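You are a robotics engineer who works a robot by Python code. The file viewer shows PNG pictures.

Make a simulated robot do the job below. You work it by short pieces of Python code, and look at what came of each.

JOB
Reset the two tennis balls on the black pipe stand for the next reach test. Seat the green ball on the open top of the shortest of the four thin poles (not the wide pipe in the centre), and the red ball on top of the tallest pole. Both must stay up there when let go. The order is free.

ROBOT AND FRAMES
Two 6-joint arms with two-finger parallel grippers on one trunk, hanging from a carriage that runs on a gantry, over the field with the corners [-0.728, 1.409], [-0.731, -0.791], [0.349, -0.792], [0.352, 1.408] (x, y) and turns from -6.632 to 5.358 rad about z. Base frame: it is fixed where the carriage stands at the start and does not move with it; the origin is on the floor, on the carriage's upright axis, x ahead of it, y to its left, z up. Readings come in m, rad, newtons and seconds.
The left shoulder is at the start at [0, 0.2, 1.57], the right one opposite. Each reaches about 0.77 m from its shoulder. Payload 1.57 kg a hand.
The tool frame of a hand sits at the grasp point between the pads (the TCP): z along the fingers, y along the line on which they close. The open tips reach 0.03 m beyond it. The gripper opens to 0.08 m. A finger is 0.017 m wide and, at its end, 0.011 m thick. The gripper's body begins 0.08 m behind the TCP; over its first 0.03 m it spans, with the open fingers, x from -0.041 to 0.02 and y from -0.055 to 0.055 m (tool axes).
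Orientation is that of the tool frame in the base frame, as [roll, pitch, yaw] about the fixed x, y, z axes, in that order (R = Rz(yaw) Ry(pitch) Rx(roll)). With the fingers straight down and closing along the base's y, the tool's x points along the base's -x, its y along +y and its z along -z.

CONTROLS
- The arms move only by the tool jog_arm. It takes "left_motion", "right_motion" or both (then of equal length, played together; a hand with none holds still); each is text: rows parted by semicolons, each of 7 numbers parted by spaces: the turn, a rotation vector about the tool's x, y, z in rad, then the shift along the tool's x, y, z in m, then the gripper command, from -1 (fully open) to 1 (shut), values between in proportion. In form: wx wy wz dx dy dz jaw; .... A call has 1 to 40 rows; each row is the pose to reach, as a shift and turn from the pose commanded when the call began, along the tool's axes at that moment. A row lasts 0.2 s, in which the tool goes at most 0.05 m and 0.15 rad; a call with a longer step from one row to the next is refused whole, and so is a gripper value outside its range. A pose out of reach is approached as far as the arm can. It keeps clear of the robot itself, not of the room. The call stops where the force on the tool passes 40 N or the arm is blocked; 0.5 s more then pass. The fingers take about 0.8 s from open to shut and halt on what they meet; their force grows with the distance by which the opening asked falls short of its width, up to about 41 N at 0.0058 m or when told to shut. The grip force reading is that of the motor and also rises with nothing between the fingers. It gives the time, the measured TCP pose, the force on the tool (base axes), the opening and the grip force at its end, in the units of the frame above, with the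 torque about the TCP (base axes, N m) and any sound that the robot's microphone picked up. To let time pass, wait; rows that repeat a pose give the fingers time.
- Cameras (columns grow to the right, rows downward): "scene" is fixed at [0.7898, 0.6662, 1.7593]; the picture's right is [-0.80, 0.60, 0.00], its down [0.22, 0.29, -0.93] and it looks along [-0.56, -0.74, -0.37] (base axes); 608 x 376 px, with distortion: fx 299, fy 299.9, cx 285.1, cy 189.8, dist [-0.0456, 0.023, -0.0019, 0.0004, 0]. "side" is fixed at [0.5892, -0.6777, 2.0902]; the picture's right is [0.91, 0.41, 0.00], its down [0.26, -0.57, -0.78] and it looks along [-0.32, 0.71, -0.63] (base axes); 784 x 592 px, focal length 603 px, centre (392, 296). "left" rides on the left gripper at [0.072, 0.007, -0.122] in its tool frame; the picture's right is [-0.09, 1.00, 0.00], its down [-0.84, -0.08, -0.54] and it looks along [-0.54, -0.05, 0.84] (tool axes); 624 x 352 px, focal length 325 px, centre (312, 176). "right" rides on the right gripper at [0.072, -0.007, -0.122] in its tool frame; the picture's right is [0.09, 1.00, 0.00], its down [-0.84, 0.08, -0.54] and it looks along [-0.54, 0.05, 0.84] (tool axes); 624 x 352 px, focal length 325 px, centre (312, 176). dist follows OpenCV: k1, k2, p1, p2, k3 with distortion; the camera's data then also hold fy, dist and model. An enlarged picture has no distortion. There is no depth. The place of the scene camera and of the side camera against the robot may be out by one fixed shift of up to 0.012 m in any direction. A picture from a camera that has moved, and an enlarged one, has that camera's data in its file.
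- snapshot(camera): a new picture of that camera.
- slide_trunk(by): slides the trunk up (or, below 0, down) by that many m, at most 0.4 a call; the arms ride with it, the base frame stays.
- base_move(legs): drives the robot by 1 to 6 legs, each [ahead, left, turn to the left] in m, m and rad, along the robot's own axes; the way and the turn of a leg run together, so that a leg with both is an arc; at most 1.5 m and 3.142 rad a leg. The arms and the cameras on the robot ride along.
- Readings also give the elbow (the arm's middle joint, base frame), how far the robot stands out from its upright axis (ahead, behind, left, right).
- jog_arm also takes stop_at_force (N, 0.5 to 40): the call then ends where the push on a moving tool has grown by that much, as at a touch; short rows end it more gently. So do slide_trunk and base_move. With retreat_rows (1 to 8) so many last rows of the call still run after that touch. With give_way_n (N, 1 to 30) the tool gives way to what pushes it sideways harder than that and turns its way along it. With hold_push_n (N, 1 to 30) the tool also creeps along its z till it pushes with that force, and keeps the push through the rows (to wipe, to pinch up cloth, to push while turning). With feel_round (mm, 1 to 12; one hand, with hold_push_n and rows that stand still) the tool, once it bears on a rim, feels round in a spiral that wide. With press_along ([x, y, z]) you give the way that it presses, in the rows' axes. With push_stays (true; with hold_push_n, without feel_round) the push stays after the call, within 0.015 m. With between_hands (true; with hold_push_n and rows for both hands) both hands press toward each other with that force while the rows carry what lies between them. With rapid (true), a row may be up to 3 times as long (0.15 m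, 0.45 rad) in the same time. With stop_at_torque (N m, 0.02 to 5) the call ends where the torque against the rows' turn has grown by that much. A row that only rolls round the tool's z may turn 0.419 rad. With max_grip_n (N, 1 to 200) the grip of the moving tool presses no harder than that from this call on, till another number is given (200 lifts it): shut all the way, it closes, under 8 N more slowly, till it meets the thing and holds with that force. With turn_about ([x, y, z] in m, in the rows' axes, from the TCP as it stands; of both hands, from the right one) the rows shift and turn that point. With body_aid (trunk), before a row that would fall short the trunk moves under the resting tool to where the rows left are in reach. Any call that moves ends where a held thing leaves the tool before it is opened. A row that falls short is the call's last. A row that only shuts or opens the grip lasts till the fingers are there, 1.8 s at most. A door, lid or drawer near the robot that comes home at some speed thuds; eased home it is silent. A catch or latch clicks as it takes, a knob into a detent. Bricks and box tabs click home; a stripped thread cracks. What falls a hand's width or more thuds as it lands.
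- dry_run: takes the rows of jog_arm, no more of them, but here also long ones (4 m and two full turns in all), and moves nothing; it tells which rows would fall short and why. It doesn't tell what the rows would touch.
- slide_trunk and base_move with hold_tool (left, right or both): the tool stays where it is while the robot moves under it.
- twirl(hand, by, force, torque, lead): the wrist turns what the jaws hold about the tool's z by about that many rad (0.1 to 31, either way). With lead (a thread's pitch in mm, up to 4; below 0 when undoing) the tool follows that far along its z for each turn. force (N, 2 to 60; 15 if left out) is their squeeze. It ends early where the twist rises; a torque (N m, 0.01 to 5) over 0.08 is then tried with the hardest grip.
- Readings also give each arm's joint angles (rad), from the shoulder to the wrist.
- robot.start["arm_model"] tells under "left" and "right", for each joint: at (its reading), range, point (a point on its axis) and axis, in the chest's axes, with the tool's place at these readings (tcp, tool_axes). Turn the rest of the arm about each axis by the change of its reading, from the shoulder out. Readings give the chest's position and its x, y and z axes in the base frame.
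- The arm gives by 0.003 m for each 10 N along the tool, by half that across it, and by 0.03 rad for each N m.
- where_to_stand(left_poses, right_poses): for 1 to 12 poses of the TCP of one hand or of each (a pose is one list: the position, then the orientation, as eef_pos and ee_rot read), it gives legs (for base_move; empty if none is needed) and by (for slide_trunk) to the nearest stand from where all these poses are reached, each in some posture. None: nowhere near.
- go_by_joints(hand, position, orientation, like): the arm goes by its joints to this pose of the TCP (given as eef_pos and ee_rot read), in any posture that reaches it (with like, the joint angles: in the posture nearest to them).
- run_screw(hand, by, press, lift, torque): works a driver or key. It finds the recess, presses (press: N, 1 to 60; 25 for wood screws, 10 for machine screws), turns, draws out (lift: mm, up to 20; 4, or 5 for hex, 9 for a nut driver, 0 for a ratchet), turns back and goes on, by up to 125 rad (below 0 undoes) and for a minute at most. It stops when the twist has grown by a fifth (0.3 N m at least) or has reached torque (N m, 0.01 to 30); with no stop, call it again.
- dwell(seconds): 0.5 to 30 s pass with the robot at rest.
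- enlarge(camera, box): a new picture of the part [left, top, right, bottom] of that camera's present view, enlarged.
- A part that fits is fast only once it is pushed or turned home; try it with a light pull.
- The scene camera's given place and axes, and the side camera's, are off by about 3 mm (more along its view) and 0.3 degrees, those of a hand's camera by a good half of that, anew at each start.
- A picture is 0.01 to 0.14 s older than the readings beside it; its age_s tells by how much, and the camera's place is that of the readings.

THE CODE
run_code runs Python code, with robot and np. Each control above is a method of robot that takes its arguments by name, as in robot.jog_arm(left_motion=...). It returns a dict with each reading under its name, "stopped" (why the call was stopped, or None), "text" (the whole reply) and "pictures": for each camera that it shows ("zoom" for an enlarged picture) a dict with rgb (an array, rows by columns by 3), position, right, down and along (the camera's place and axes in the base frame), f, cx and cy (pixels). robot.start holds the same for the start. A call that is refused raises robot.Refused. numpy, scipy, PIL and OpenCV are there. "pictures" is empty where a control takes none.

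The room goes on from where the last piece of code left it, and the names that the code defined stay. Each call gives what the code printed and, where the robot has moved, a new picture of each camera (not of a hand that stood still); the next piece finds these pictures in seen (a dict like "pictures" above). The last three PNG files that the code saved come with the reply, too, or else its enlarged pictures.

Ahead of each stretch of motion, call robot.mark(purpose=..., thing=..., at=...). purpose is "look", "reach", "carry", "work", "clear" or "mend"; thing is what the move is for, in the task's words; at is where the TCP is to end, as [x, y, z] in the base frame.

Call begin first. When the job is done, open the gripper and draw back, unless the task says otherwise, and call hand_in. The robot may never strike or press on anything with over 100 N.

Request:
begin()

```text
The code runs in /workdir/runs/start0.
clock: 0.0
left_eef_pos: [0.5196, 0.2004, 1.1999]
left_ee_rot: [3.141, 1.001, 3.141]
left_force: [-0.6, 0.9, 0.4]
left_moment: [0.02, 0.02, 0.01]
left_gripper_width: 0.08
left_finger_force: 0.1
left_joint angles: [0.0, 0.211, 0.0, 1.679, 0.0, -0.888, 0.0]
left_elbow: [0.0969, 0.2026, 1.2813]
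right_eef_pos: [0.4185, -0.2005, 1.2012]
right_ee_rot: [3.141, 0.999, -3.141]
right_force: [-0.1, 0.0, 0.1]
right_moment: [0.02, -0.01, 0.01]
right_gripper_width: 0.0799
right_finger_force: 0.1
right_joint angles: [0.0, -0.108, 0.0, 2.068, 0.0, -0.958, 0.0]
right_elbow: [0.0, -0.2024, 1.2662]
trunk travel left (down, up): [-0.569, 0.067]
robot x, y, heading: [-0.0026, -0.0001, -0.003]
stands out: [0.549, 0.094, 0.263, 0.263]
chest position: [-0.0004, 0.0007, 1.5698]
chest axes: [[1.0, 0.0, 0.0], [0.0, 1.0, 0.0], [0.0, 0.0, 1.0]]
at 0 s; pictures: scene, right, left, side
```

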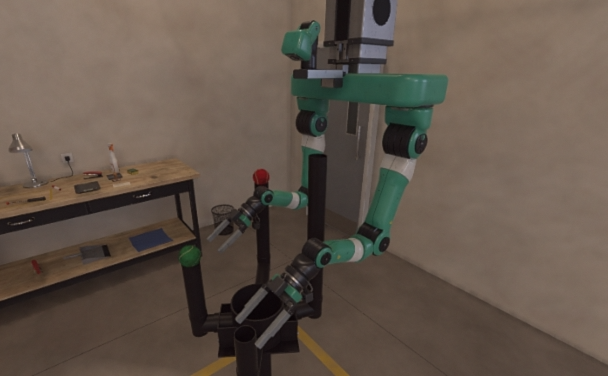

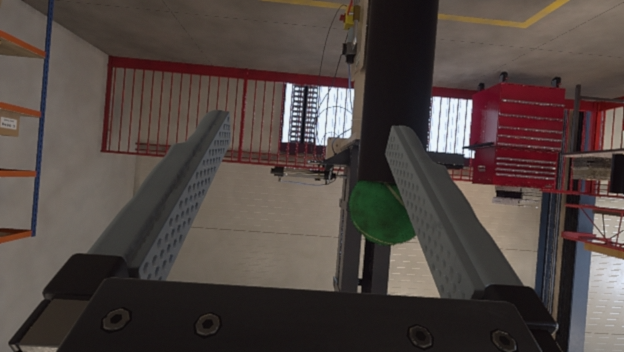

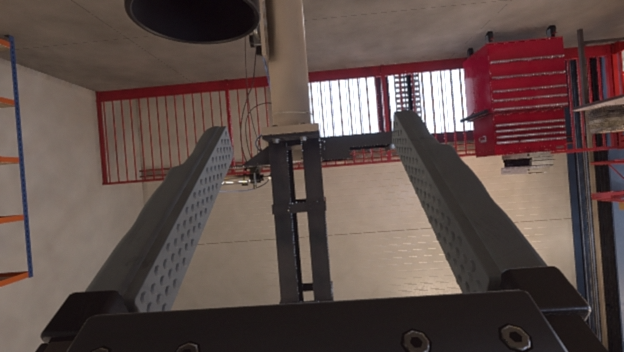

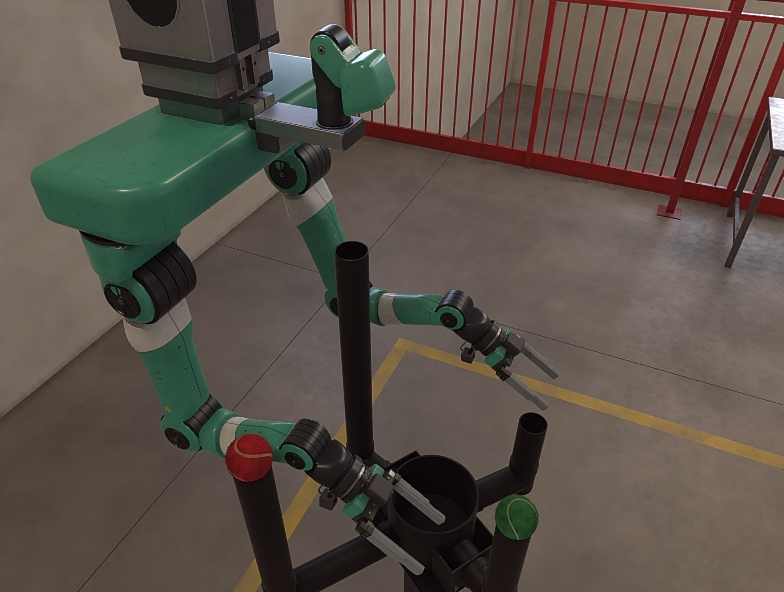

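```python
from PIL import Image
s=robot.start
print(s.keys())
for k,v in s['pictures'].items():
    print(k,{a:(b if a!='rgb' else b.shape) for a,b in v.items()})
print(s['arm_model'])
z1=robot.enlarge(camera='scene',box=[150,130,370,376])
z2=robot.enlarge(camera='side',box=[200,220,600,592])
for z in (z1,z2):
    print({a:(b if a!='rgb' else b.shape) for a,b in z['pictures']['zoom'].items()})
```

```text
dict_keys(['stopped', 'text', 'clock', 'left_eef_pos', 'left_ee_rot', 'left_force', 'left_moment', 'left_gripper_width', 'left_finger_force', 'left_joint angles', 'left_elbow', 'right_eef_pos', 'right_ee_rot', 'right_force', 'right_moment', 'right_gripper_width', 'right_finger_force', 'right_joint angles', 'right_elbow', 'trunk travel left (down, up)', 'robot x, y, heading', 'stands out', 'chest position', 'chest axes', 'pictures', 'arm_model'])
scene {'position': array([0.7898, 0.6662, 1.7593]), 'right': array([-0.7979,  0.6028,  0.    ]), 'down': array([ 0.221 ,  0.2926, -0.9303]), 'along': array([-0.5608, -0.7423, -0.3667]), 'f': 299.0, 'cx': 285.1, 'cy': 189.8, 'fy': 299.9, 'dist': array([-0.0456,  0.023 , -0.0019,  0.0004,  0.    ]), 'model': 'radial', 'age_s': 0.125, 'rgb': (376, 608, 3)}
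right {'position': array([ 0.2787, -0.2051,  1.2072]), 'right': array([-0.0488,  0.9957, -0.0784]), 'down': array([-0.0039,  0.0783,  0.9969]), 'along': array([0.9988, 0.0489, 0.    ]), 'f': 324.6, 'cx': 312.0, 'cy': 176.0, 'age_s': 0.128, 'rgb': (352, 624, 3)}
left {'position': array([0.3806, 0.2055, 1.2063]), 'right': array([0.0492, 0.9957, 0.0778]), 'down': array([-0.0042, -0.0777,  0.997 ]), 'along': array([ 9.988e-01, -4.930e-02,  4.000e-04]), 'f': 324.6, 'cx': 312.0, 'cy': 176.0, 'age_s': 0.099, 'rgb': (352, 624, 3)}
side {'position': array([ 0.5892, -0.6777,  2.0902]), 'right': array([0.9107, 0.4132, 0.    ]), 'down': array([ 0.2584, -0.5695, -0.7803]), 'along': array([-0.3224,  0.7106, -0.6253]), 'f': 603.4, 'cx': 392.0, 'cy': 296.0, 'age_s': 0.101, 'rgb': (592, 784, 3)}
{'left': {'at': [0.0, 0.21118, 0.0, 1.67831, -0.00052, -0.8882, 0.00017], 'range': [[-1.8675, 1.8675], [-1.15192, 2.16421], [0.0, 0.0], [0.03491, 2.56563], [-2.86234, 2.86234], [-0.95993, 2.00713], [-3.00197, 3.00197]], 'point': [[0.0, 0.1996, 0.0952], [0.0, 0.1996, 0.0], [0.019, 0.1996, -0.0888], [0.0962, 0.1996, -0.2891], [0.1781, 0.1996, -0.2973], [0.3299, 0.1996, -0.2472], [0.3888, 0.1996, -0.285]], 'axis': [[0.0, 0.0, 1.0], [0.0, -1.0, 0.0], [0.0, 0.0, 0.0], [0.0, -1.0, 0.0], [-0.9497, 0.0, -0.3132], [0.0002, -1.0, -0.0005], [-0.8421, -0.0004, 0.5394]], 'slides': [False, False, False, False, False, False, False], 'tcp': [0.5194, 0.1997, -0.3686], 'tool_axes': [[-0.5394, 0.0001, -0.8421], [-0.0003, 1.0, 0.0003], [0.8421, 0.0004, -0.5394]]}, 'right': {'at': [0.0, -0.10856, 0.0, 2.06734, -0.00017, -0.95871, 0.0], 'range': [[-1.8675, 1.8675], [-1.15192, 2.16421], [0.0, 0.0], [0.03491, 2.56563], [-2.86234, 2.86234], [-0.95993, 2.00713], [-3.00197, 3.00197]], 'point': [[0.0, -0.1996, 0.0952], [0.0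, -0.1996, 0.0], [-0.0099, -0.1996, -0.0903], [0.0004, -0.1996, -0.3047], [0.0827, -0.1996, -0.3072], [0.2307, -0.1996, -0.2467], [0.2896, -0.1996, -0.2845]], 'axis': [[0.0, 0.0, -1.0], [0.0, -1.0, 0.0], [0.0, 0.0, 0.0], [0.0, -1.0, 0.0], [0.9257, 0.0, 0.3783], [0.0, -1.0, 0.0001], [0.8415, -0.0001, -0.5403]], 'slides': [False, False, False, False, False, False, False], 'tcp': [0.42, -0.1996, -0.3683], 'tool_axes': [[-0.5403, 0.0, -0.8415], [0.0001, 1.0, 0.0], [0.8415, -0.0001, -0.5403]]}}
{'position': array([0.7898, 0.6662, 1.7593]), 'right': array([-0.7979,  0.6028,  0.    ]), 'down': array([ 0.221 ,  0.2926, -0.9303]), 'along': array([-0.5608, -0.7423, -0.3667]), 'f': 451.0, 'cx': 342.9, 'cy': 90.5, 'age_s': 0.125, 'rgb': (378, 608, 3)}
{'position': array([ 0.5892, -0.6777,  2.0902]), 'right': array([0.9107, 0.4132, 0.    ]), 'down': array([ 0.2584, -0.5695, -0.7803]), 'along': array([-0.3224,  0.7106, -0.6253]), 'f': 960.2, 'cx': 379.3, 'cy': 120.9, 'age_s': 0.101, 'rgb': (592, 784, 3)}
at 0 s; pictures: 002_zoom.png, 003_zoom.png
```

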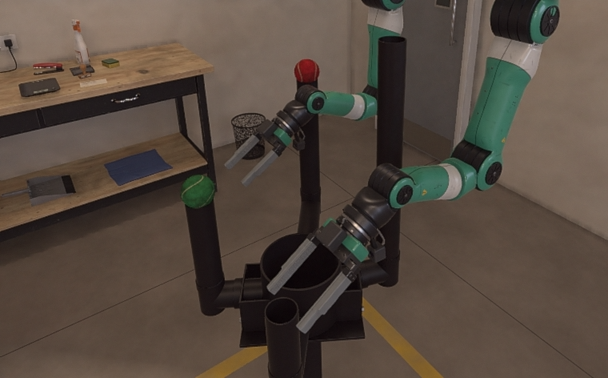

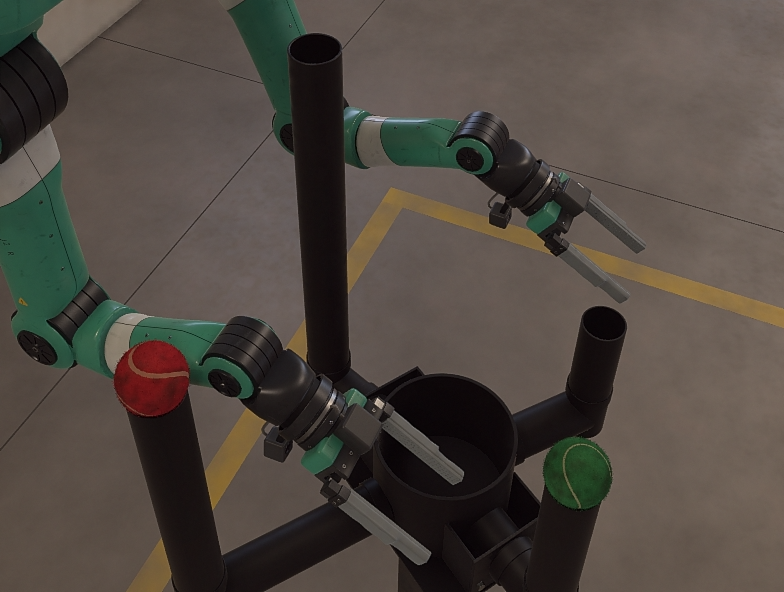

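```python
import cv2, json
def zoom(cam,c,half):
    W,H={'scene':(608,376),'side':(784,592),'left':(624,352),'right':(624,352)}[cam]
    hw=half; hh=half*H/W
    b=[c[0]-hw,c[1]-hh,c[0]+hw,c[1]+hh]
    b=[int(round(x)) for x in b]
    return robot.enlarge(camera=cam,box=b)['pictures']['zoom']
Z={}
for n,c in dict(red=(261,177),green=(190,257),tall=(318,157),short=(245,334)).items():
    Z['scene',n]=zoom('scene',c,50)
for n,c in dict(red=(249,457),green=(517,517),tall=(352,250),short=(534,423)).items():
    Z['side',n]=zoom('side',c,65)
def gam(im,g=0.6): return (255*(im/255.)**g).astype(np.uint8)
names=['red','green','tall','short']
def mosaic(ims):
    return np.vstack([np.hstack(ims[:2]),np.hstack(ims[2:])])
Image.fromarray(mosaic([gam(Z['scene',n]['rgb']) for n in names])).save('m_scene.png')
Image.fromarray(mosaic([gam(Z['side',n]['rgb']) for n in names])).save('m_side.png')
for k,v in Z.items(): print(k,v['f'],v['cx'],v['cy'],v['rgb'].shape)
```

```text
('scene', 'red') 1813.2 450.6 266.1 (378, 608, 3)
('scene', 'green') 1780.6 877.2 -215.5 (378, 608, 3)
('scene', 'tall') 1811.6 103.4 387.3 (378, 608, 3)
('scene', 'short') 1752.7 543.8 -667.5 (378, 608, 3)
('side', 'red') 3638.8 1254.4 -675.0 (592, 784, 3)
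('side', 'green') 3638.8 -361.8 -1036.8 (592, 784, 3)
('side', 'tall') 3638.8 633.2 573.4 (592, 784, 3)
('side', 'short') 3638.8 -464.4 -469.9 (592, 784, 3)
at 0 s; pictures: m_scene.png, m_side.png
```

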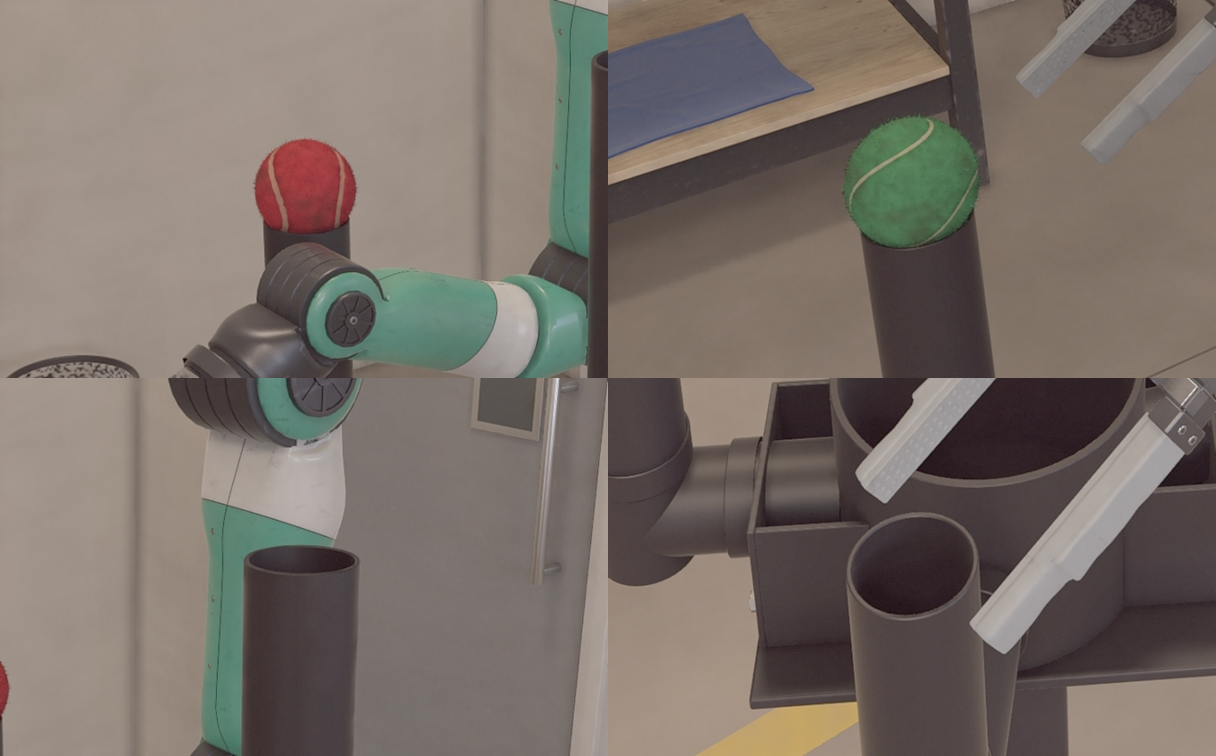

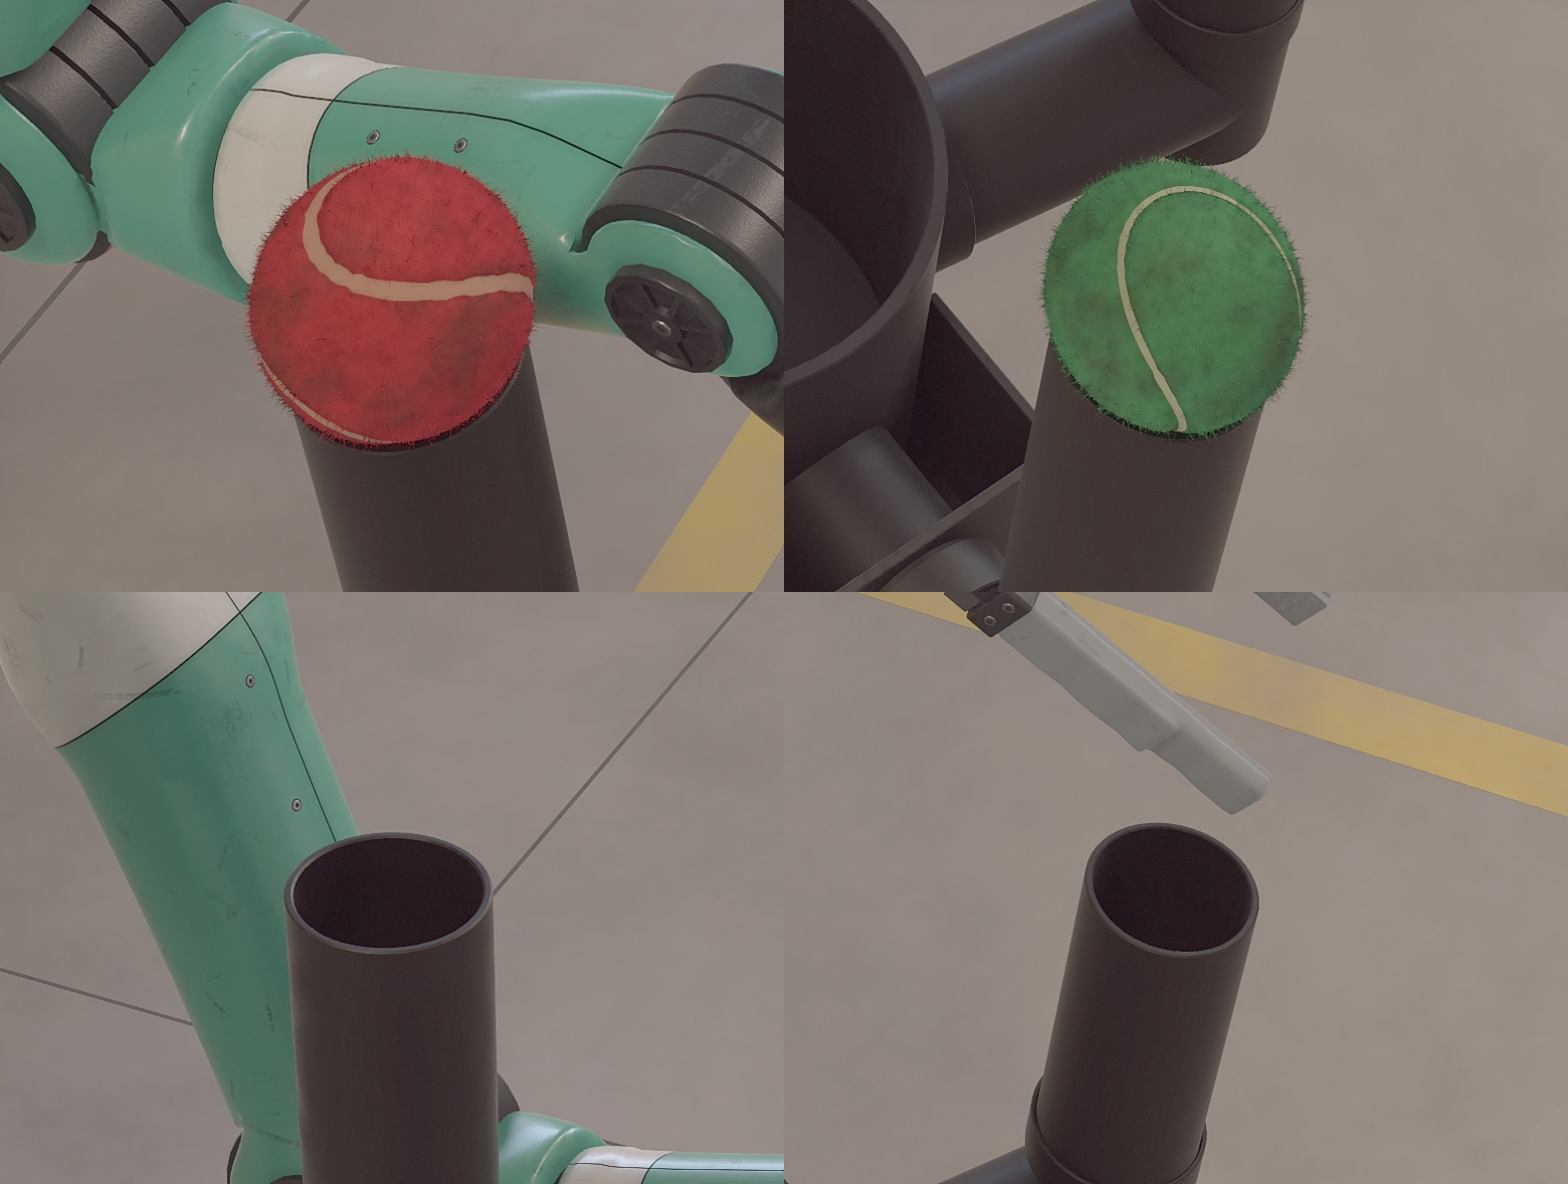

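```python
from scipy.spatial.transform import Rotation as Rot
from scipy.optimize import least_squares
np.set_printoptions(precision=4,suppress=True,linewidth=150)
def ray(p,u,v):
    d=p['along']+p['right']*(u-p['cx'])/p['f']+p['down']*(v-p['cy'])/p.get('fy',p['f'])
    return np.array(p['position']),d/np.linalg.norm(d)
def proj(p,X):
    d=np.asarray(X)-p['position']; z=d@p['along']
    x=d@p['right']/z; y=d@p['down']/z
    if 'dist' in p:
        k1,k2,p1,p2,k3=p['dist']; r2=x*x+y*y; k=1+k1*r2+k2*r2*r2
        x,y=x*k+2*p1*x*y+p2*(r2+2*x*x), y*k+p1*(r2+2*y*y)+2*p2*x*y
    return np.stack([p['cx']+p['f']*x,p['cy']+p.get('fy',p['f'])*y],-1)
def tri(rs):
    A=sum(np.eye(3)-np.outer(d,d) for o,d in rs); b=sum((np.eye(3)-np.outer(d,d))@o for o,d in rs)
    X=np.linalg.solve(A,b)
    return X,[np.linalg.norm(np.cross(X-o,d)) for o,d in rs]
px={'red':((305.5,189),(392,301)),'green':((912-608,183),(1174-784,298)),'tall':((301.5,560-378),(389,893-592)),'short':((914-608,567-378),(1172.5-784,890-592))}
P={}
for n,(a,b) in px.items():
    X,e=tri([ray(Z['scene',n],*a),ray(Z['side',n],*b)]); P[n]=X
    print(n,X,e,'depth side',(X-Z['side',n]['position'])@Z['side',n]['along'], (X-Z['scene',n]['position'])@Z['scene',n]['along'])
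print(proj(s['pictures']['right'],P['green']),proj(s['pictures']['left'],P['short']))
Z['right','green']=zoom('right',(385,205),90)
Z['left','short']=zoom('left',(195,52),90)
Image.fromarray(np.vstack([gam(Z['right','green']['rgb']),gam(Z['left','short']['rgb'])])).save('h.png')
for k in [('right','green'),('left','short')]:
    v=Z[k];print(k,v['f'],v['cx'],v['cy'],v['rgb'].shape)
```

```text
red [ 0.1887 -0.2838  1.3733] [np.float64(0.0021353939817964143), np.float64(0.0021353939817963944)] depth side 0.8572993276135451 1.183857346229803
green [ 0.5549 -0.1278  1.2352] [np.float64(0.0027843329503900605), np.float64(0.002784332950390058)] depth side 0.9364001938190446 0.9133213301559119
tall [0.1925 0.0381 1.5292] [np.float64(0.001753420165109389), np.float64(0.0017534201651094043)] depth side 0.9873544651446655 0.8855971048070939
short [0.5261 0.1503 1.1372] [np.float64(0.0026127798904520597), np.float64(0.0026127798904519335)] depth side 1.2046367660707575 0.7589315849829947
[383.0909 214.1944] [195.4395  33.0357]
('right', 'green') 1120.0 60.1 75.9 (352, 624, 3)
('left', 'short') 1120.0 715.8 603.9 (352, 624, 3)
at 0 s; pictures: h.png
```

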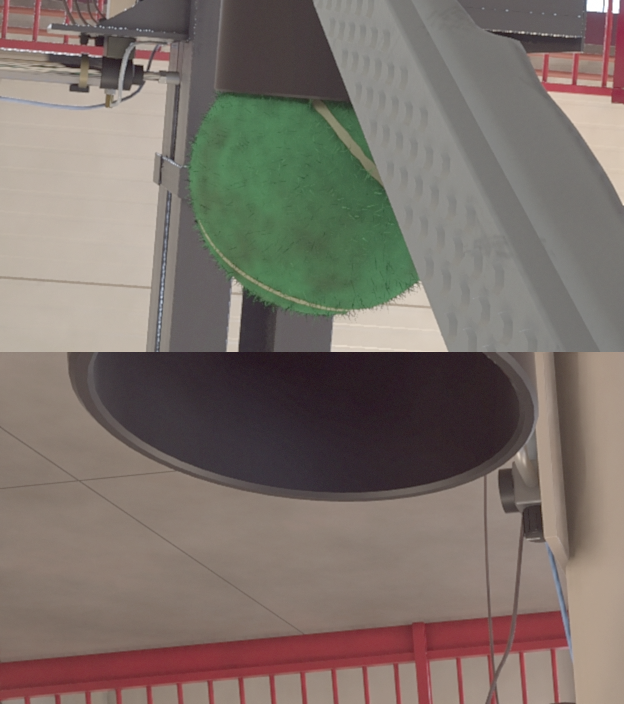

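```python
AM=s['arm_model']
def fk(hand,q,chest=np.array([0,0,1.57]),yaw=0.):
    m=AM[hand]; T=np.eye(4); T[:3,:3]=Rot.from_euler('z',yaw).as_matrix(); T[:3,3]=chest
    Ts=[]
    for i in range(7):
        a=np.array(m['axis'][i],float); p=np.array(m['point'][i])
        if a@a>0.5:
            a/=np.linalg.norm(a)
            R=Rot.from_rotvec(a*(q[i]-m['at'][i])).as_matrix(); D=np.eye(4); D[:3,:3]=R; D[:3,3]=p-R@p
            T=T@D
        Ts.append(T.copy())
    E=np.eye(4); E[:3,:3]=np.array(m['tool_axes']).T; E[:3,3]=m['tcp']
    return T@E,Ts
def jpts(hand,Ts): return [ (Ts[i]@np.r_[AM[hand]['point'][i],1])[:3] for i in range(7)]
ch=np.array(s['chest position'])
for h in ('left','right'):
    T,Ts=fk(h,s[h+'_joint angles'],ch); print(h,T[:3,3],s[h+'_eef_pos'],Rot.from_matrix(T[:3,:3]).as_euler('xyz')); print(np.array(jpts(h,Ts)))
za=robot.enlarge(camera='side',box=[70,210,460,592])['pictures']['zoom']
zb=robot.enlarge(camera='scene',box=[220,215,420,355])['pictures']['zoom']
zc=robot.enlarge(camera='scene',box=[240,0,480,160])['pictures']['zoom']
def overlay(z,sc=1.5):
    im=cv2.resize(gam(z['rgb'],.7),None,fx=sc,fy=sc,interpolation=cv2.INTER_CUBIC)
    for h in ('left','right'):
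        T,Ts=fk(h,s[h+'_joint angles'],ch)
        Rm=Rot.from_euler('xyz',s[h+'_ee_rot']).as_matrix(); p=np.array(s[h+'_eef_pos'])
        pts=jpts(h,Ts)+[p,p+Rm@[0,.04,.03],p+Rm@[0,-.04,.03],p+Rm@[.072,0,-.122]]
        for X in pts:
            u=proj(z,X)*sc; cv2.circle(im,(int(u[0]),int(u[1])),3,(255,255,0),-1)
    return im
Image.fromarray(overlay(za)).save('a.png');Image.fromarray(overlay(zb,2)).save('b.png');Image.fromarray(overlay(zc,2)).save('c.png')
```

```text
left [0.519  0.2003 1.2014] [0.5196, 0.2004, 1.1999] [-3.1415  1.0018 -3.1415]
[[-0.0004  0.2003  1.665 ]
 [-0.0004  0.2003  1.5698]
 [ 0.0186  0.2003  1.481 ]
 [ 0.0957  0.2003  1.2807]
 [ 0.1777  0.2003  1.2725]
 [ 0.3294  0.2003  1.3227]
 [ 0.3884  0.2003  1.2849]]
right [ 0.4199 -0.1989  1.2021] [0.4185, -0.2005, 1.2012] [3.1414 1.0019 3.1414]
[[-0.0004 -0.1989  1.665 ]
 [-0.0004 -0.1989  1.5698]
 [-0.0102 -0.1989  1.4795]
 [ 0.0002 -0.1989  1.2651]
 [ 0.0825 -0.1989  1.2627]
 [ 0.2304 -0.1989  1.3234]
 [ 0.2894 -0.1989  1.2857]]
at 0 s; pictures: a.png, b.png, c.png
```

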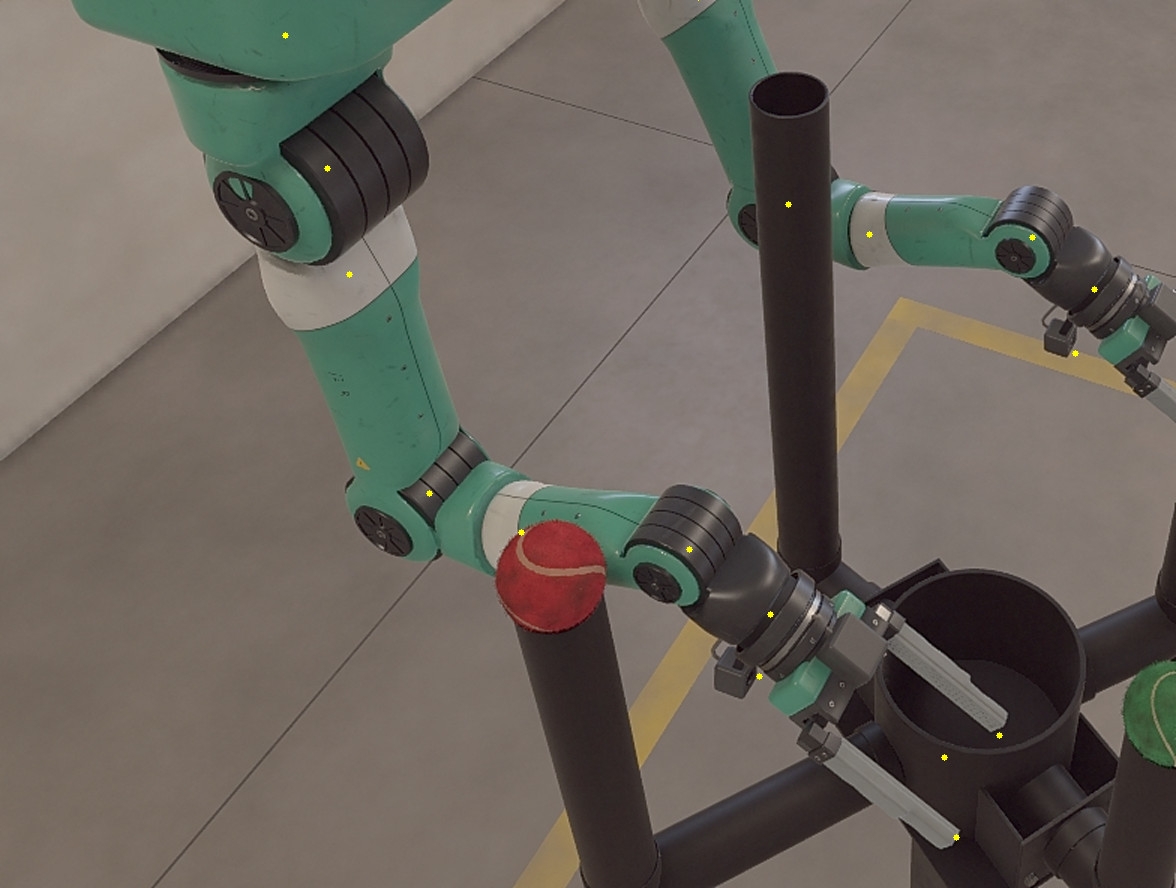

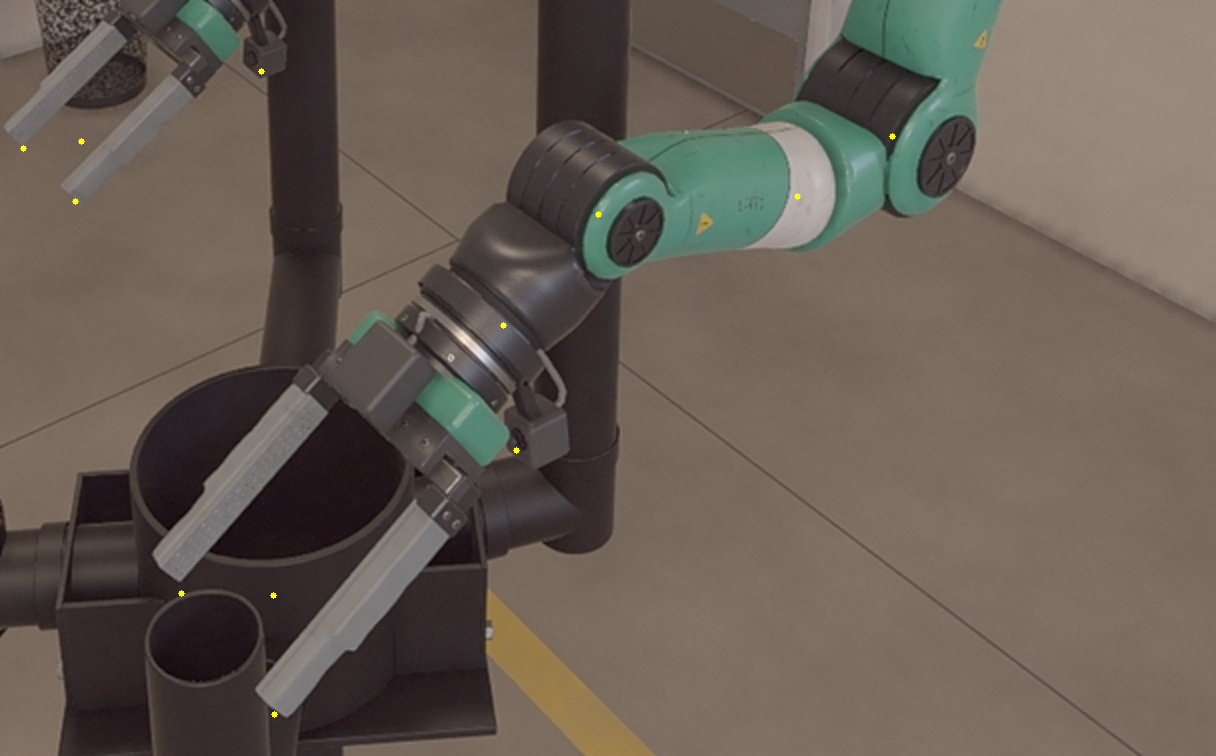

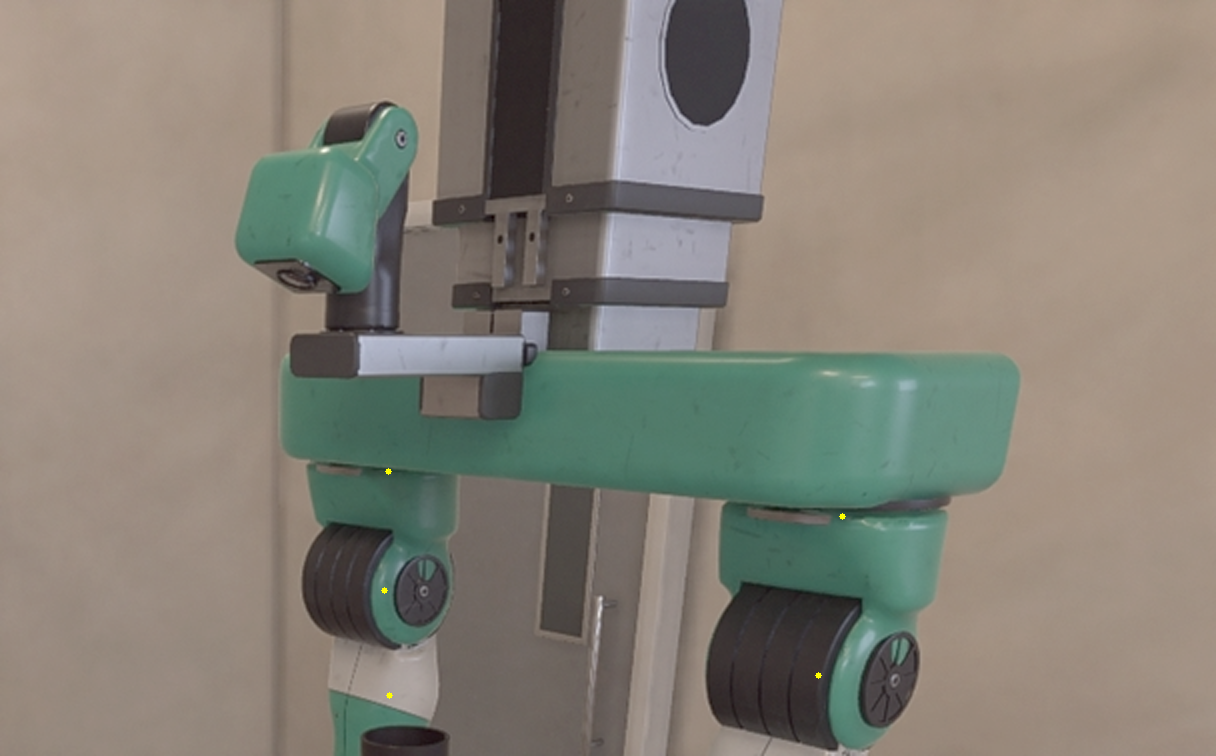

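```python
def pose(r,h): return np.array(r[h+'_eef_pos']),Rot.from_euler('xyz',r[h+'_ee_rot']).as_matrix()
ims={}
for cam,half in (('scene',51),('side',66)):
    L=[]
    for h in ('left','right'):
        p,Rm=pose(s,h)
        c=proj(s['pictures'][cam],p-Rm[:,2]*0.02)
        if cam=='side': c[1]=min(c[1],540)
        z=zoom(cam,c,half); Z[cam,h]=z
        sc=1.5 if cam=='scene' else 1
        im=cv2.resize(gam(z['rgb'],.7),None,fx=sc,fy=sc,interpolation=cv2.INTER_CUBIC)
        for sg in (1,-1):
            pts=np.array([proj(z,p+Rm@[x,sg*y,.03])*sc for x,y in ((-.0085,.04),(.0085,.04),(.0085,.051),(-.0085,.051))])
            cv2.polylines(im,[pts.round().astype(np.int32)],True,(255,255,0),1)
            print(cam,h,sg,pts.mean(0))
        L.append(im)
    Image.fromarray(np.vstack(L)).save('t_'+cam+'.png')
L=[]
for h in ('left','right'):
    z=s['pictures'][h];p,Rm=pose(s,h);sc=1.5
    im=cv2.resize(gam(z['rgb'],.7),None,fx=sc,fy=sc,interpolation=cv2.INTER_CUBIC)
    for sg in (1,-1):
        pts=np.array([proj(z,p+Rm@[x,sg*y,.03])*sc for x,y in ((-.0085,.04),(.0085,.04),(.0085,.051),(-.0085,.051))])
        cv2.polylines(im,[pts.round().astype(np.int32)],True,(255,255,0),1)
    L.append(im)
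Image.fromarray(np.vstack(L)).save('t_hand.png')
```

```text
scene left 1 [424.063  546.0773]
scene left -1 [251.5911 323.0358]
scene right 1 [422.1486 425.4747]
scene right -1 [323.4946 325.1461]
side left 1 [530.5297 300.9247]
side left -1 [470.2874 485.8604]
side right 1 [594.3324 268.9482]
side right -1 [469.9549 565.1039]
at 0 s; pictures: t_scene.png, t_side.png, t_hand.png
```

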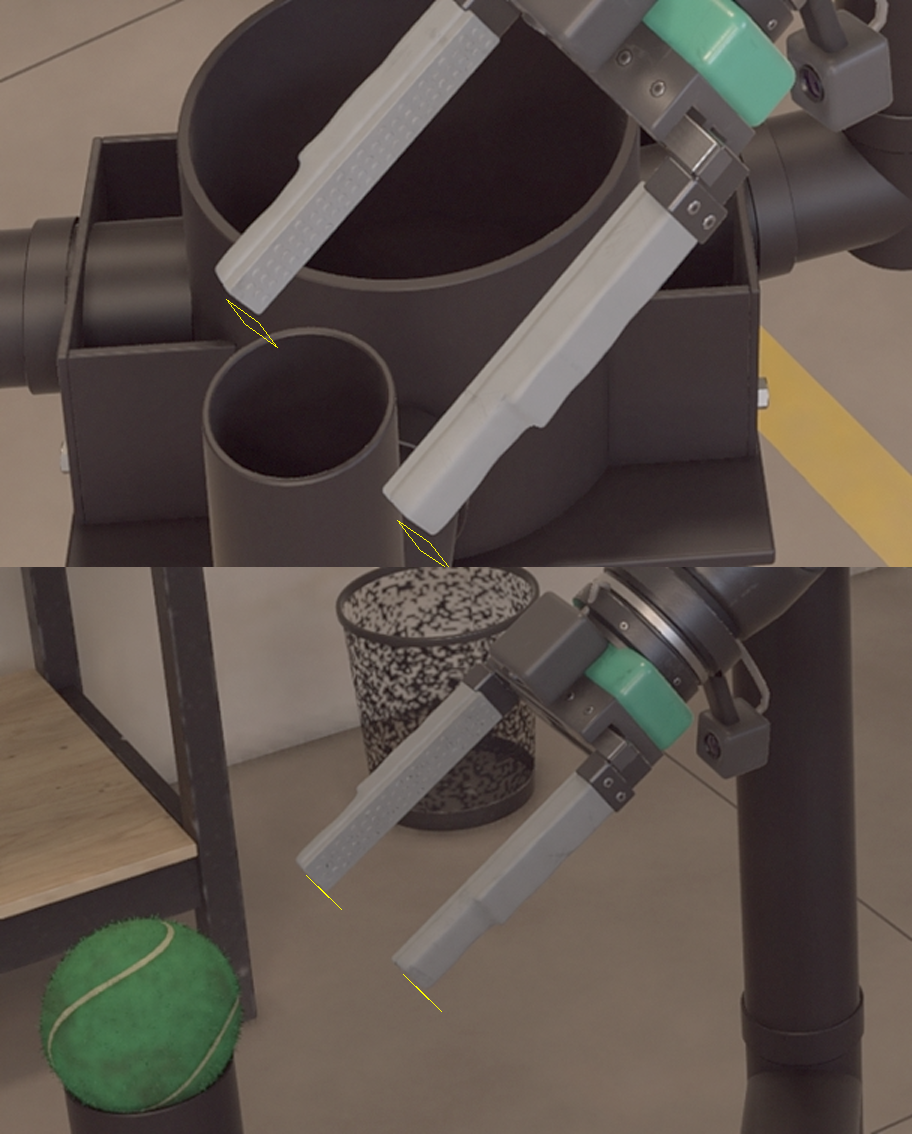

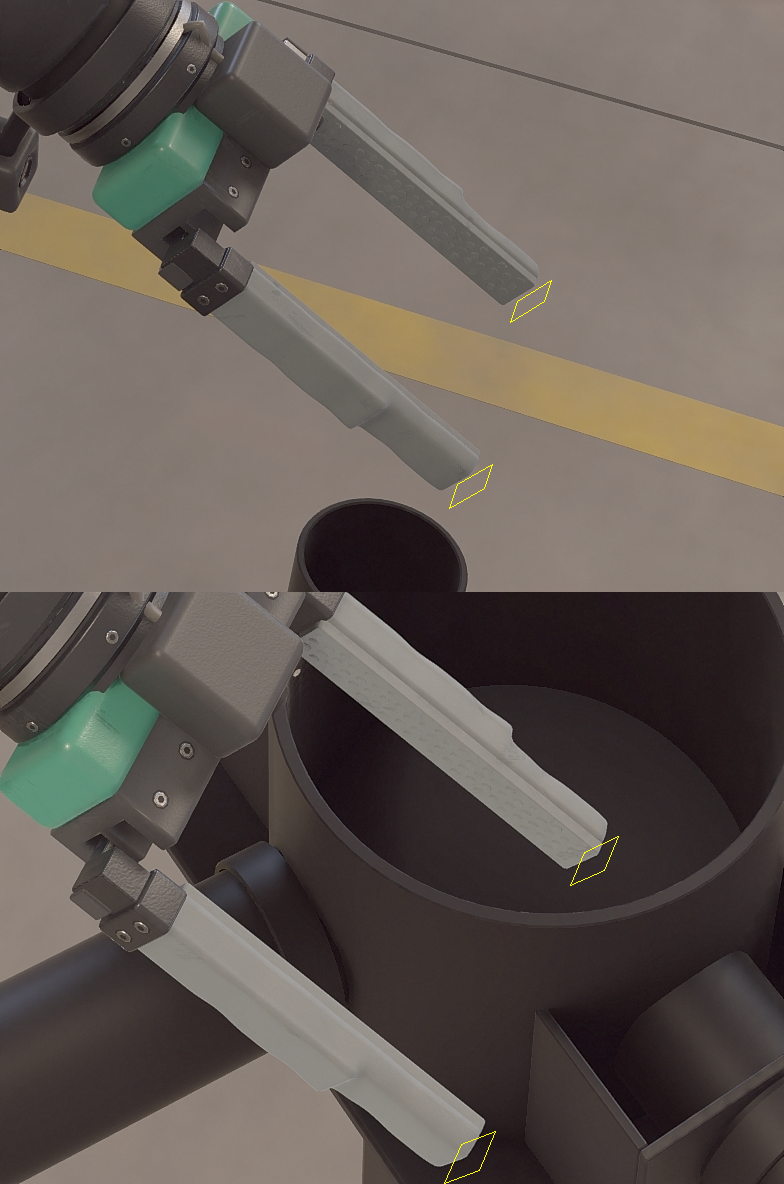

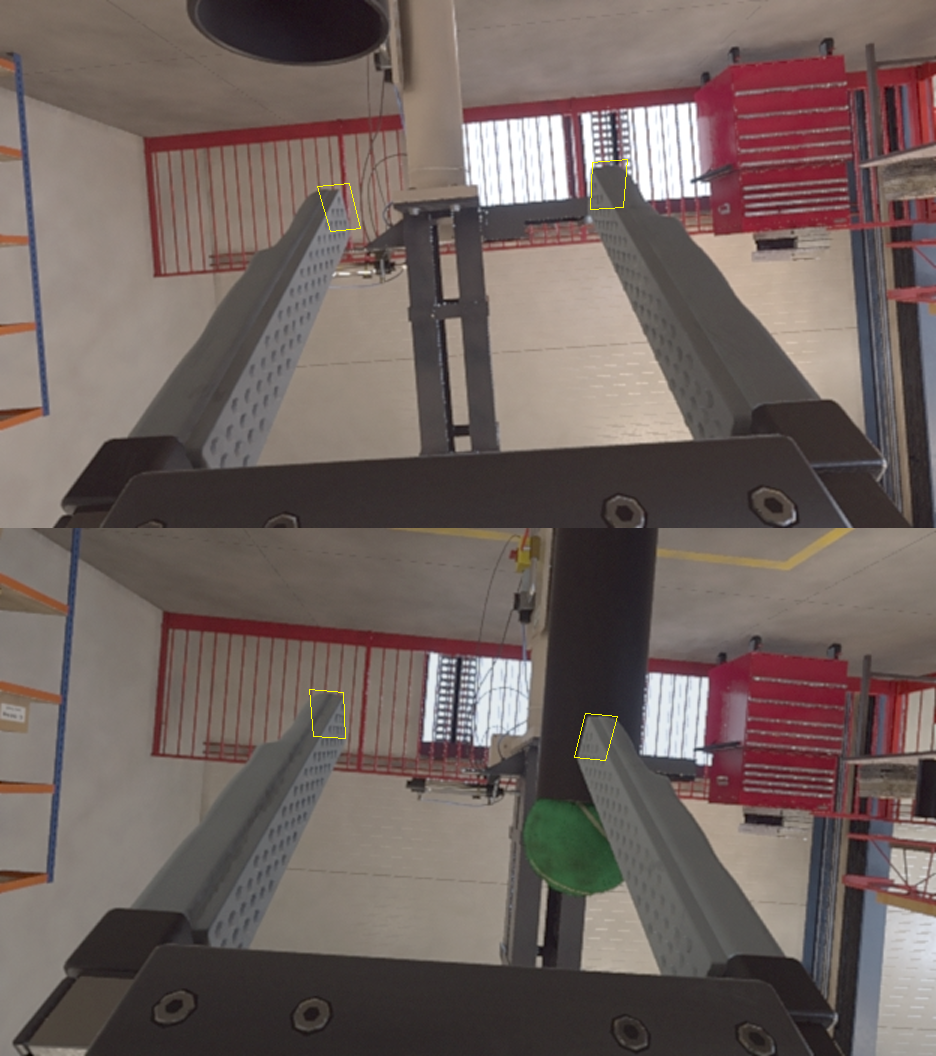

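```python
from scipy.ndimage import map_coordinates, gaussian_filter
def ball_contour(z,color,c0,r0,skip=None):
    im=z['rgb'].astype(float); t=im.sum(2)+15
    f=(im[...,0]-im[...,1])/t if color=='red' else (im[...,1]-im[...,0])/t
    f=gaussian_filter(f,1.0)
    out=[]
    for a in np.radians(np.arange(0,360,5)):
        if skip and skip(np.degrees(a)): continue
        rr=np.arange(r0*.8,r0*1.25,.25); xs=c0[0]+rr*np.cos(a); ys=c0[1]+rr*np.sin(a)
        v=map_coordinates(f,[ys,xs],order=1,mode='nearest'); vi=np.median(v[:12]); vo=np.median(v[-12:])
        if vi-vo<.08: continue
        i=np.where(v>(vi+vo)/2)[0].max(); out.append((xs[i]+.5,ys[i]+.5))
    return np.array(out)
BC=[]
for cam,n,c0,r0,sk in [('scene','red',(305,189),50,lambda a:35<a<145),('scene','green',(304,183),67,lambda a:30<a<135),('side','red',(392,301),145,lambda a:35<a<125),('side','green',(390,298),134,lambda a:55<a<155),('right','green',(325,180),136,lambda a:not(55<a<210))]:
    BC.append((cam,n,Z[cam,n],ball_contour(Z[cam,n],n,c0,r0,sk)))
# outer rim points, picked in the enlargements
RC=[('scene','tall',Z['scene','tall'],np.array([(244,560),(359.5,562),(300,545.5),(302,575.5)])-[0,378]),
    ('side','tall',Z['side','tall'],np.array([(285,897),(493.5,890),(392,832),(387,954.5)])-[0,592]),
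    ('scene','short',Z['scene','short'],np.array([(847,575),(980,560),(922,512.5),(905,621)])-[608,378]),
    ('side','short',Z['side','short'],np.array([(1086,878),(1259,900),(1158,823),(1186,957)])-[784,592]),
    ('left','short',Z['left','short'],np.array([(68,360),(100,425),(200,479),(350,501),(480,480),(538,405)])-[0,352])]
FP=[] # cam, pic, pixel, point, (hub name, side)
for cam,h,sg,uv,sc in [('scene','left',-1,(238,291),1.5),('scene','left',1,(409,513),1.5),('scene','right',-1,(311,310),1.5),('scene','right',1,(408,408),1.5),('side','left',1,(520,286),1),('side','left',-1,(461,472),1),('side','right',1,(586,254),1),('side','right',-1,(462,551),1)]:
    p,Rm=pose(s,h); FP.append((cam,Z[cam,h],np.array(uv)/sc,p+Rm@[0,sg*.045,.029],None,0))
for cam,z,sc,h,j,sg,uv in [('side',za,1.5,'right',1,-1,(251,214)),('side',za,1.5,'right',3,-1,(380,533)),('side',za,1.5,'right',5,-1,(653,584)),('side',za,1.5,'left',5,-1,(1014,259)),('scene',zb,2,'left',5,1,(641,235)),('scene',zb,2,'left',3,1,(951,158)),('scene',zc,2,'left',1,1,(895,680)),('scene',zc,2,'right',1,1,(424,591))]:
    FP.append((cam,z,np.array(uv)/sc,jpts(h,fk(h,s[h+'_joint angles'],np.array([-.0004,.0003,1.5695]))[1])[j],{1:0,3:1,5:2}[j],sg))
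CAMS=['scene','side','left','right']
def corr(cam,z,x):
    i=CAMS.index(cam); t=x[3+6*i:6+6*i]; w=x[6+6*i:9+6*i]
    B=np.array([z['right'],z['down'],z['along']]).T
    B2=B@Rot.from_rotvec(w).as_matrix()
    o=dict(z); o['position']=z['position']+B@t+(x[:3] if i<2 else 0); o['right'],o['down'],o['along']=B2.T
    return o
def rays(z,uv):
    d=z['along']+np.outer((uv[:,0]-z['cx'])/z['f'],z['right'])+np.outer((uv[:,1]-z['cy'])/z['f'],z['down'])
    return d/np.linalg.norm(d,axis=1)[:,None]
def unpack(x): return {n:x[27+3*i:30+3*i] for i,n in enumerate(names)}
def res(x,verbose=False):
    O=unpack(x); rb=x[39]; rp=x[40]; hw=x[41:44]; r=[x[:3]/.006]
    for i in range(4):
        k=1 if i<2 else .6
        r+= [x[3+6*i:6+6*i]/(np.array([.002,.002,.003])*k),x[6+6*i:9+6*i]/(.004*k if i<2 else .004)]
    for cam,n,z,uv in BC:
        c=corr(cam,z,x); e=np.linalg.norm(np.cross(rays(c,uv),O[n]-c['position']),axis=1)-rb
        r.append(e/.0005*np.sqrt(6/len(e)))
        if verbose: print(cam,n,len(e),e.mean().round(4),e.std().round(4))
    for cam,n,z,uv in RC:
        c=corr(cam,z,x); a=np.linspace(0,2*np.pi,721); C=proj(c,O[n]+rp*np.c_[np.cos(a),np.sin(a),0*a])
        dep=(O[n]-c['position'])@c['along']; e=[]
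        for u in uv:
            i=np.argmin(((C[:-1]-u)**2).sum(1)); t=C[i+1]-C[i-1 if i else -2]; t/=np.linalg.norm(t); d=u-C[i]; e.append((t[0]*d[1]-t[1]*d[0])/c['f']*dep)
        e=np.array(e); r.append(e/.0005*np.sqrt(min(1,6/len(e))))
        if verbose: print(cam,n,e)
    for cam,z,uv,X,j,sg in FP:
        c=corr(cam,z,x); X=X+(0 if j is None else np.array([0,sg*hw[j],0])); dep=(X-c['position'])@c['along']
        e=(proj(c,X)-uv)/c['f']*dep; r.append(e/(.0013 if j is None else .0018))
        if verbose: print(cam,j,e)
    return np.concatenate(r)
x0=np.r_[np.zeros(27),np.concatenate([P[n] for n in names]),.033,.028,.05,.04,.035]
sol=least_squares(res,x0,x_scale=.001,diff_step=None); X0=sol.x
res(X0,True); print(X0[:3],X0[3:27].reshape(4,6),X0[39:]); O=unpack(X0); print(O)
print(np.sqrt(np.diag(np.linalg.inv(sol.jac.T@sol.jac)))[27:41])
```

```text
scene red 51 -0.0001 0.0005
scene green 52 0.0001 0.0004
side red 55 0.0 0.0003
side green 53 0.0 0.0004
right green 30 -0.0001 0.0004
scene tall [-0.0003 -0.0003 -0.0001 -0.    ]
side tall [-0.0001 -0.0001  0.0006  0.0005]
scene short [0.     0.0002 0.0001 0.0002]
side short [-0.0003 -0.0001 -0.0003 -0.0002]
left short [ 0.0003 -0.0001  0.0001 -0.      0.0003  0.    ]
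scene None [0.0004 0.0019]
scene None [0.0001 0.0007]
scene None [ 0.0003 -0.001 ]
scene None [ 0.0005 -0.001 ]
side None [0.0007 0.0003]
side None [ 0.0004 -0.0007]
side None [-0.001   0.0007]
side None [-0.0009 -0.0002]
side 0 [0.0004 0.0003]
side 1 [0.0012 0.0009]
side 2 [0.0017 0.0017]
side 2 [ 0.0001 -0.0009]
scene 2 [ 0.0005 -0.0003]
scene 1 [ 0.0001 -0.    ]
scene 0 [ 0.0002 -0.0001]
scene 0 [-0.0002  0.0002]
[-0.0005  0.0023 -0.0066] [[ 0.0006  0.0008 -0.0002  0.0004  0.0028  0.0005]
 [-0.      0.0002 -0.0008 -0.0011  0.0022 -0.0004]
 [ 0.0009 -0.0007  0.0011  0.0011  0.0017  0.0008]
 [ 0.      0.0001 -0.0005 -0.0003  0.0003  0.0001]] [0.033  0.0284 0.056  0.0457 0.0365]
{'red': array([ 0.1872, -0.279 ,  1.3642]), 'green': array([ 0.554 , -0.1245,  1.2282]), 'tall': array([0.1919, 0.0434, 1.5213]), 'short': array([0.526 , 0.1533, 1.1304])}
[0.0009 0.0007 0.0009 0.0005 0.0006 0.0007 0.0011 0.0008 0.0008 0.0005 0.0006 0.0007 0.0001 0.0001]
at 0 s; pictures: none, as the robot has not moved
```

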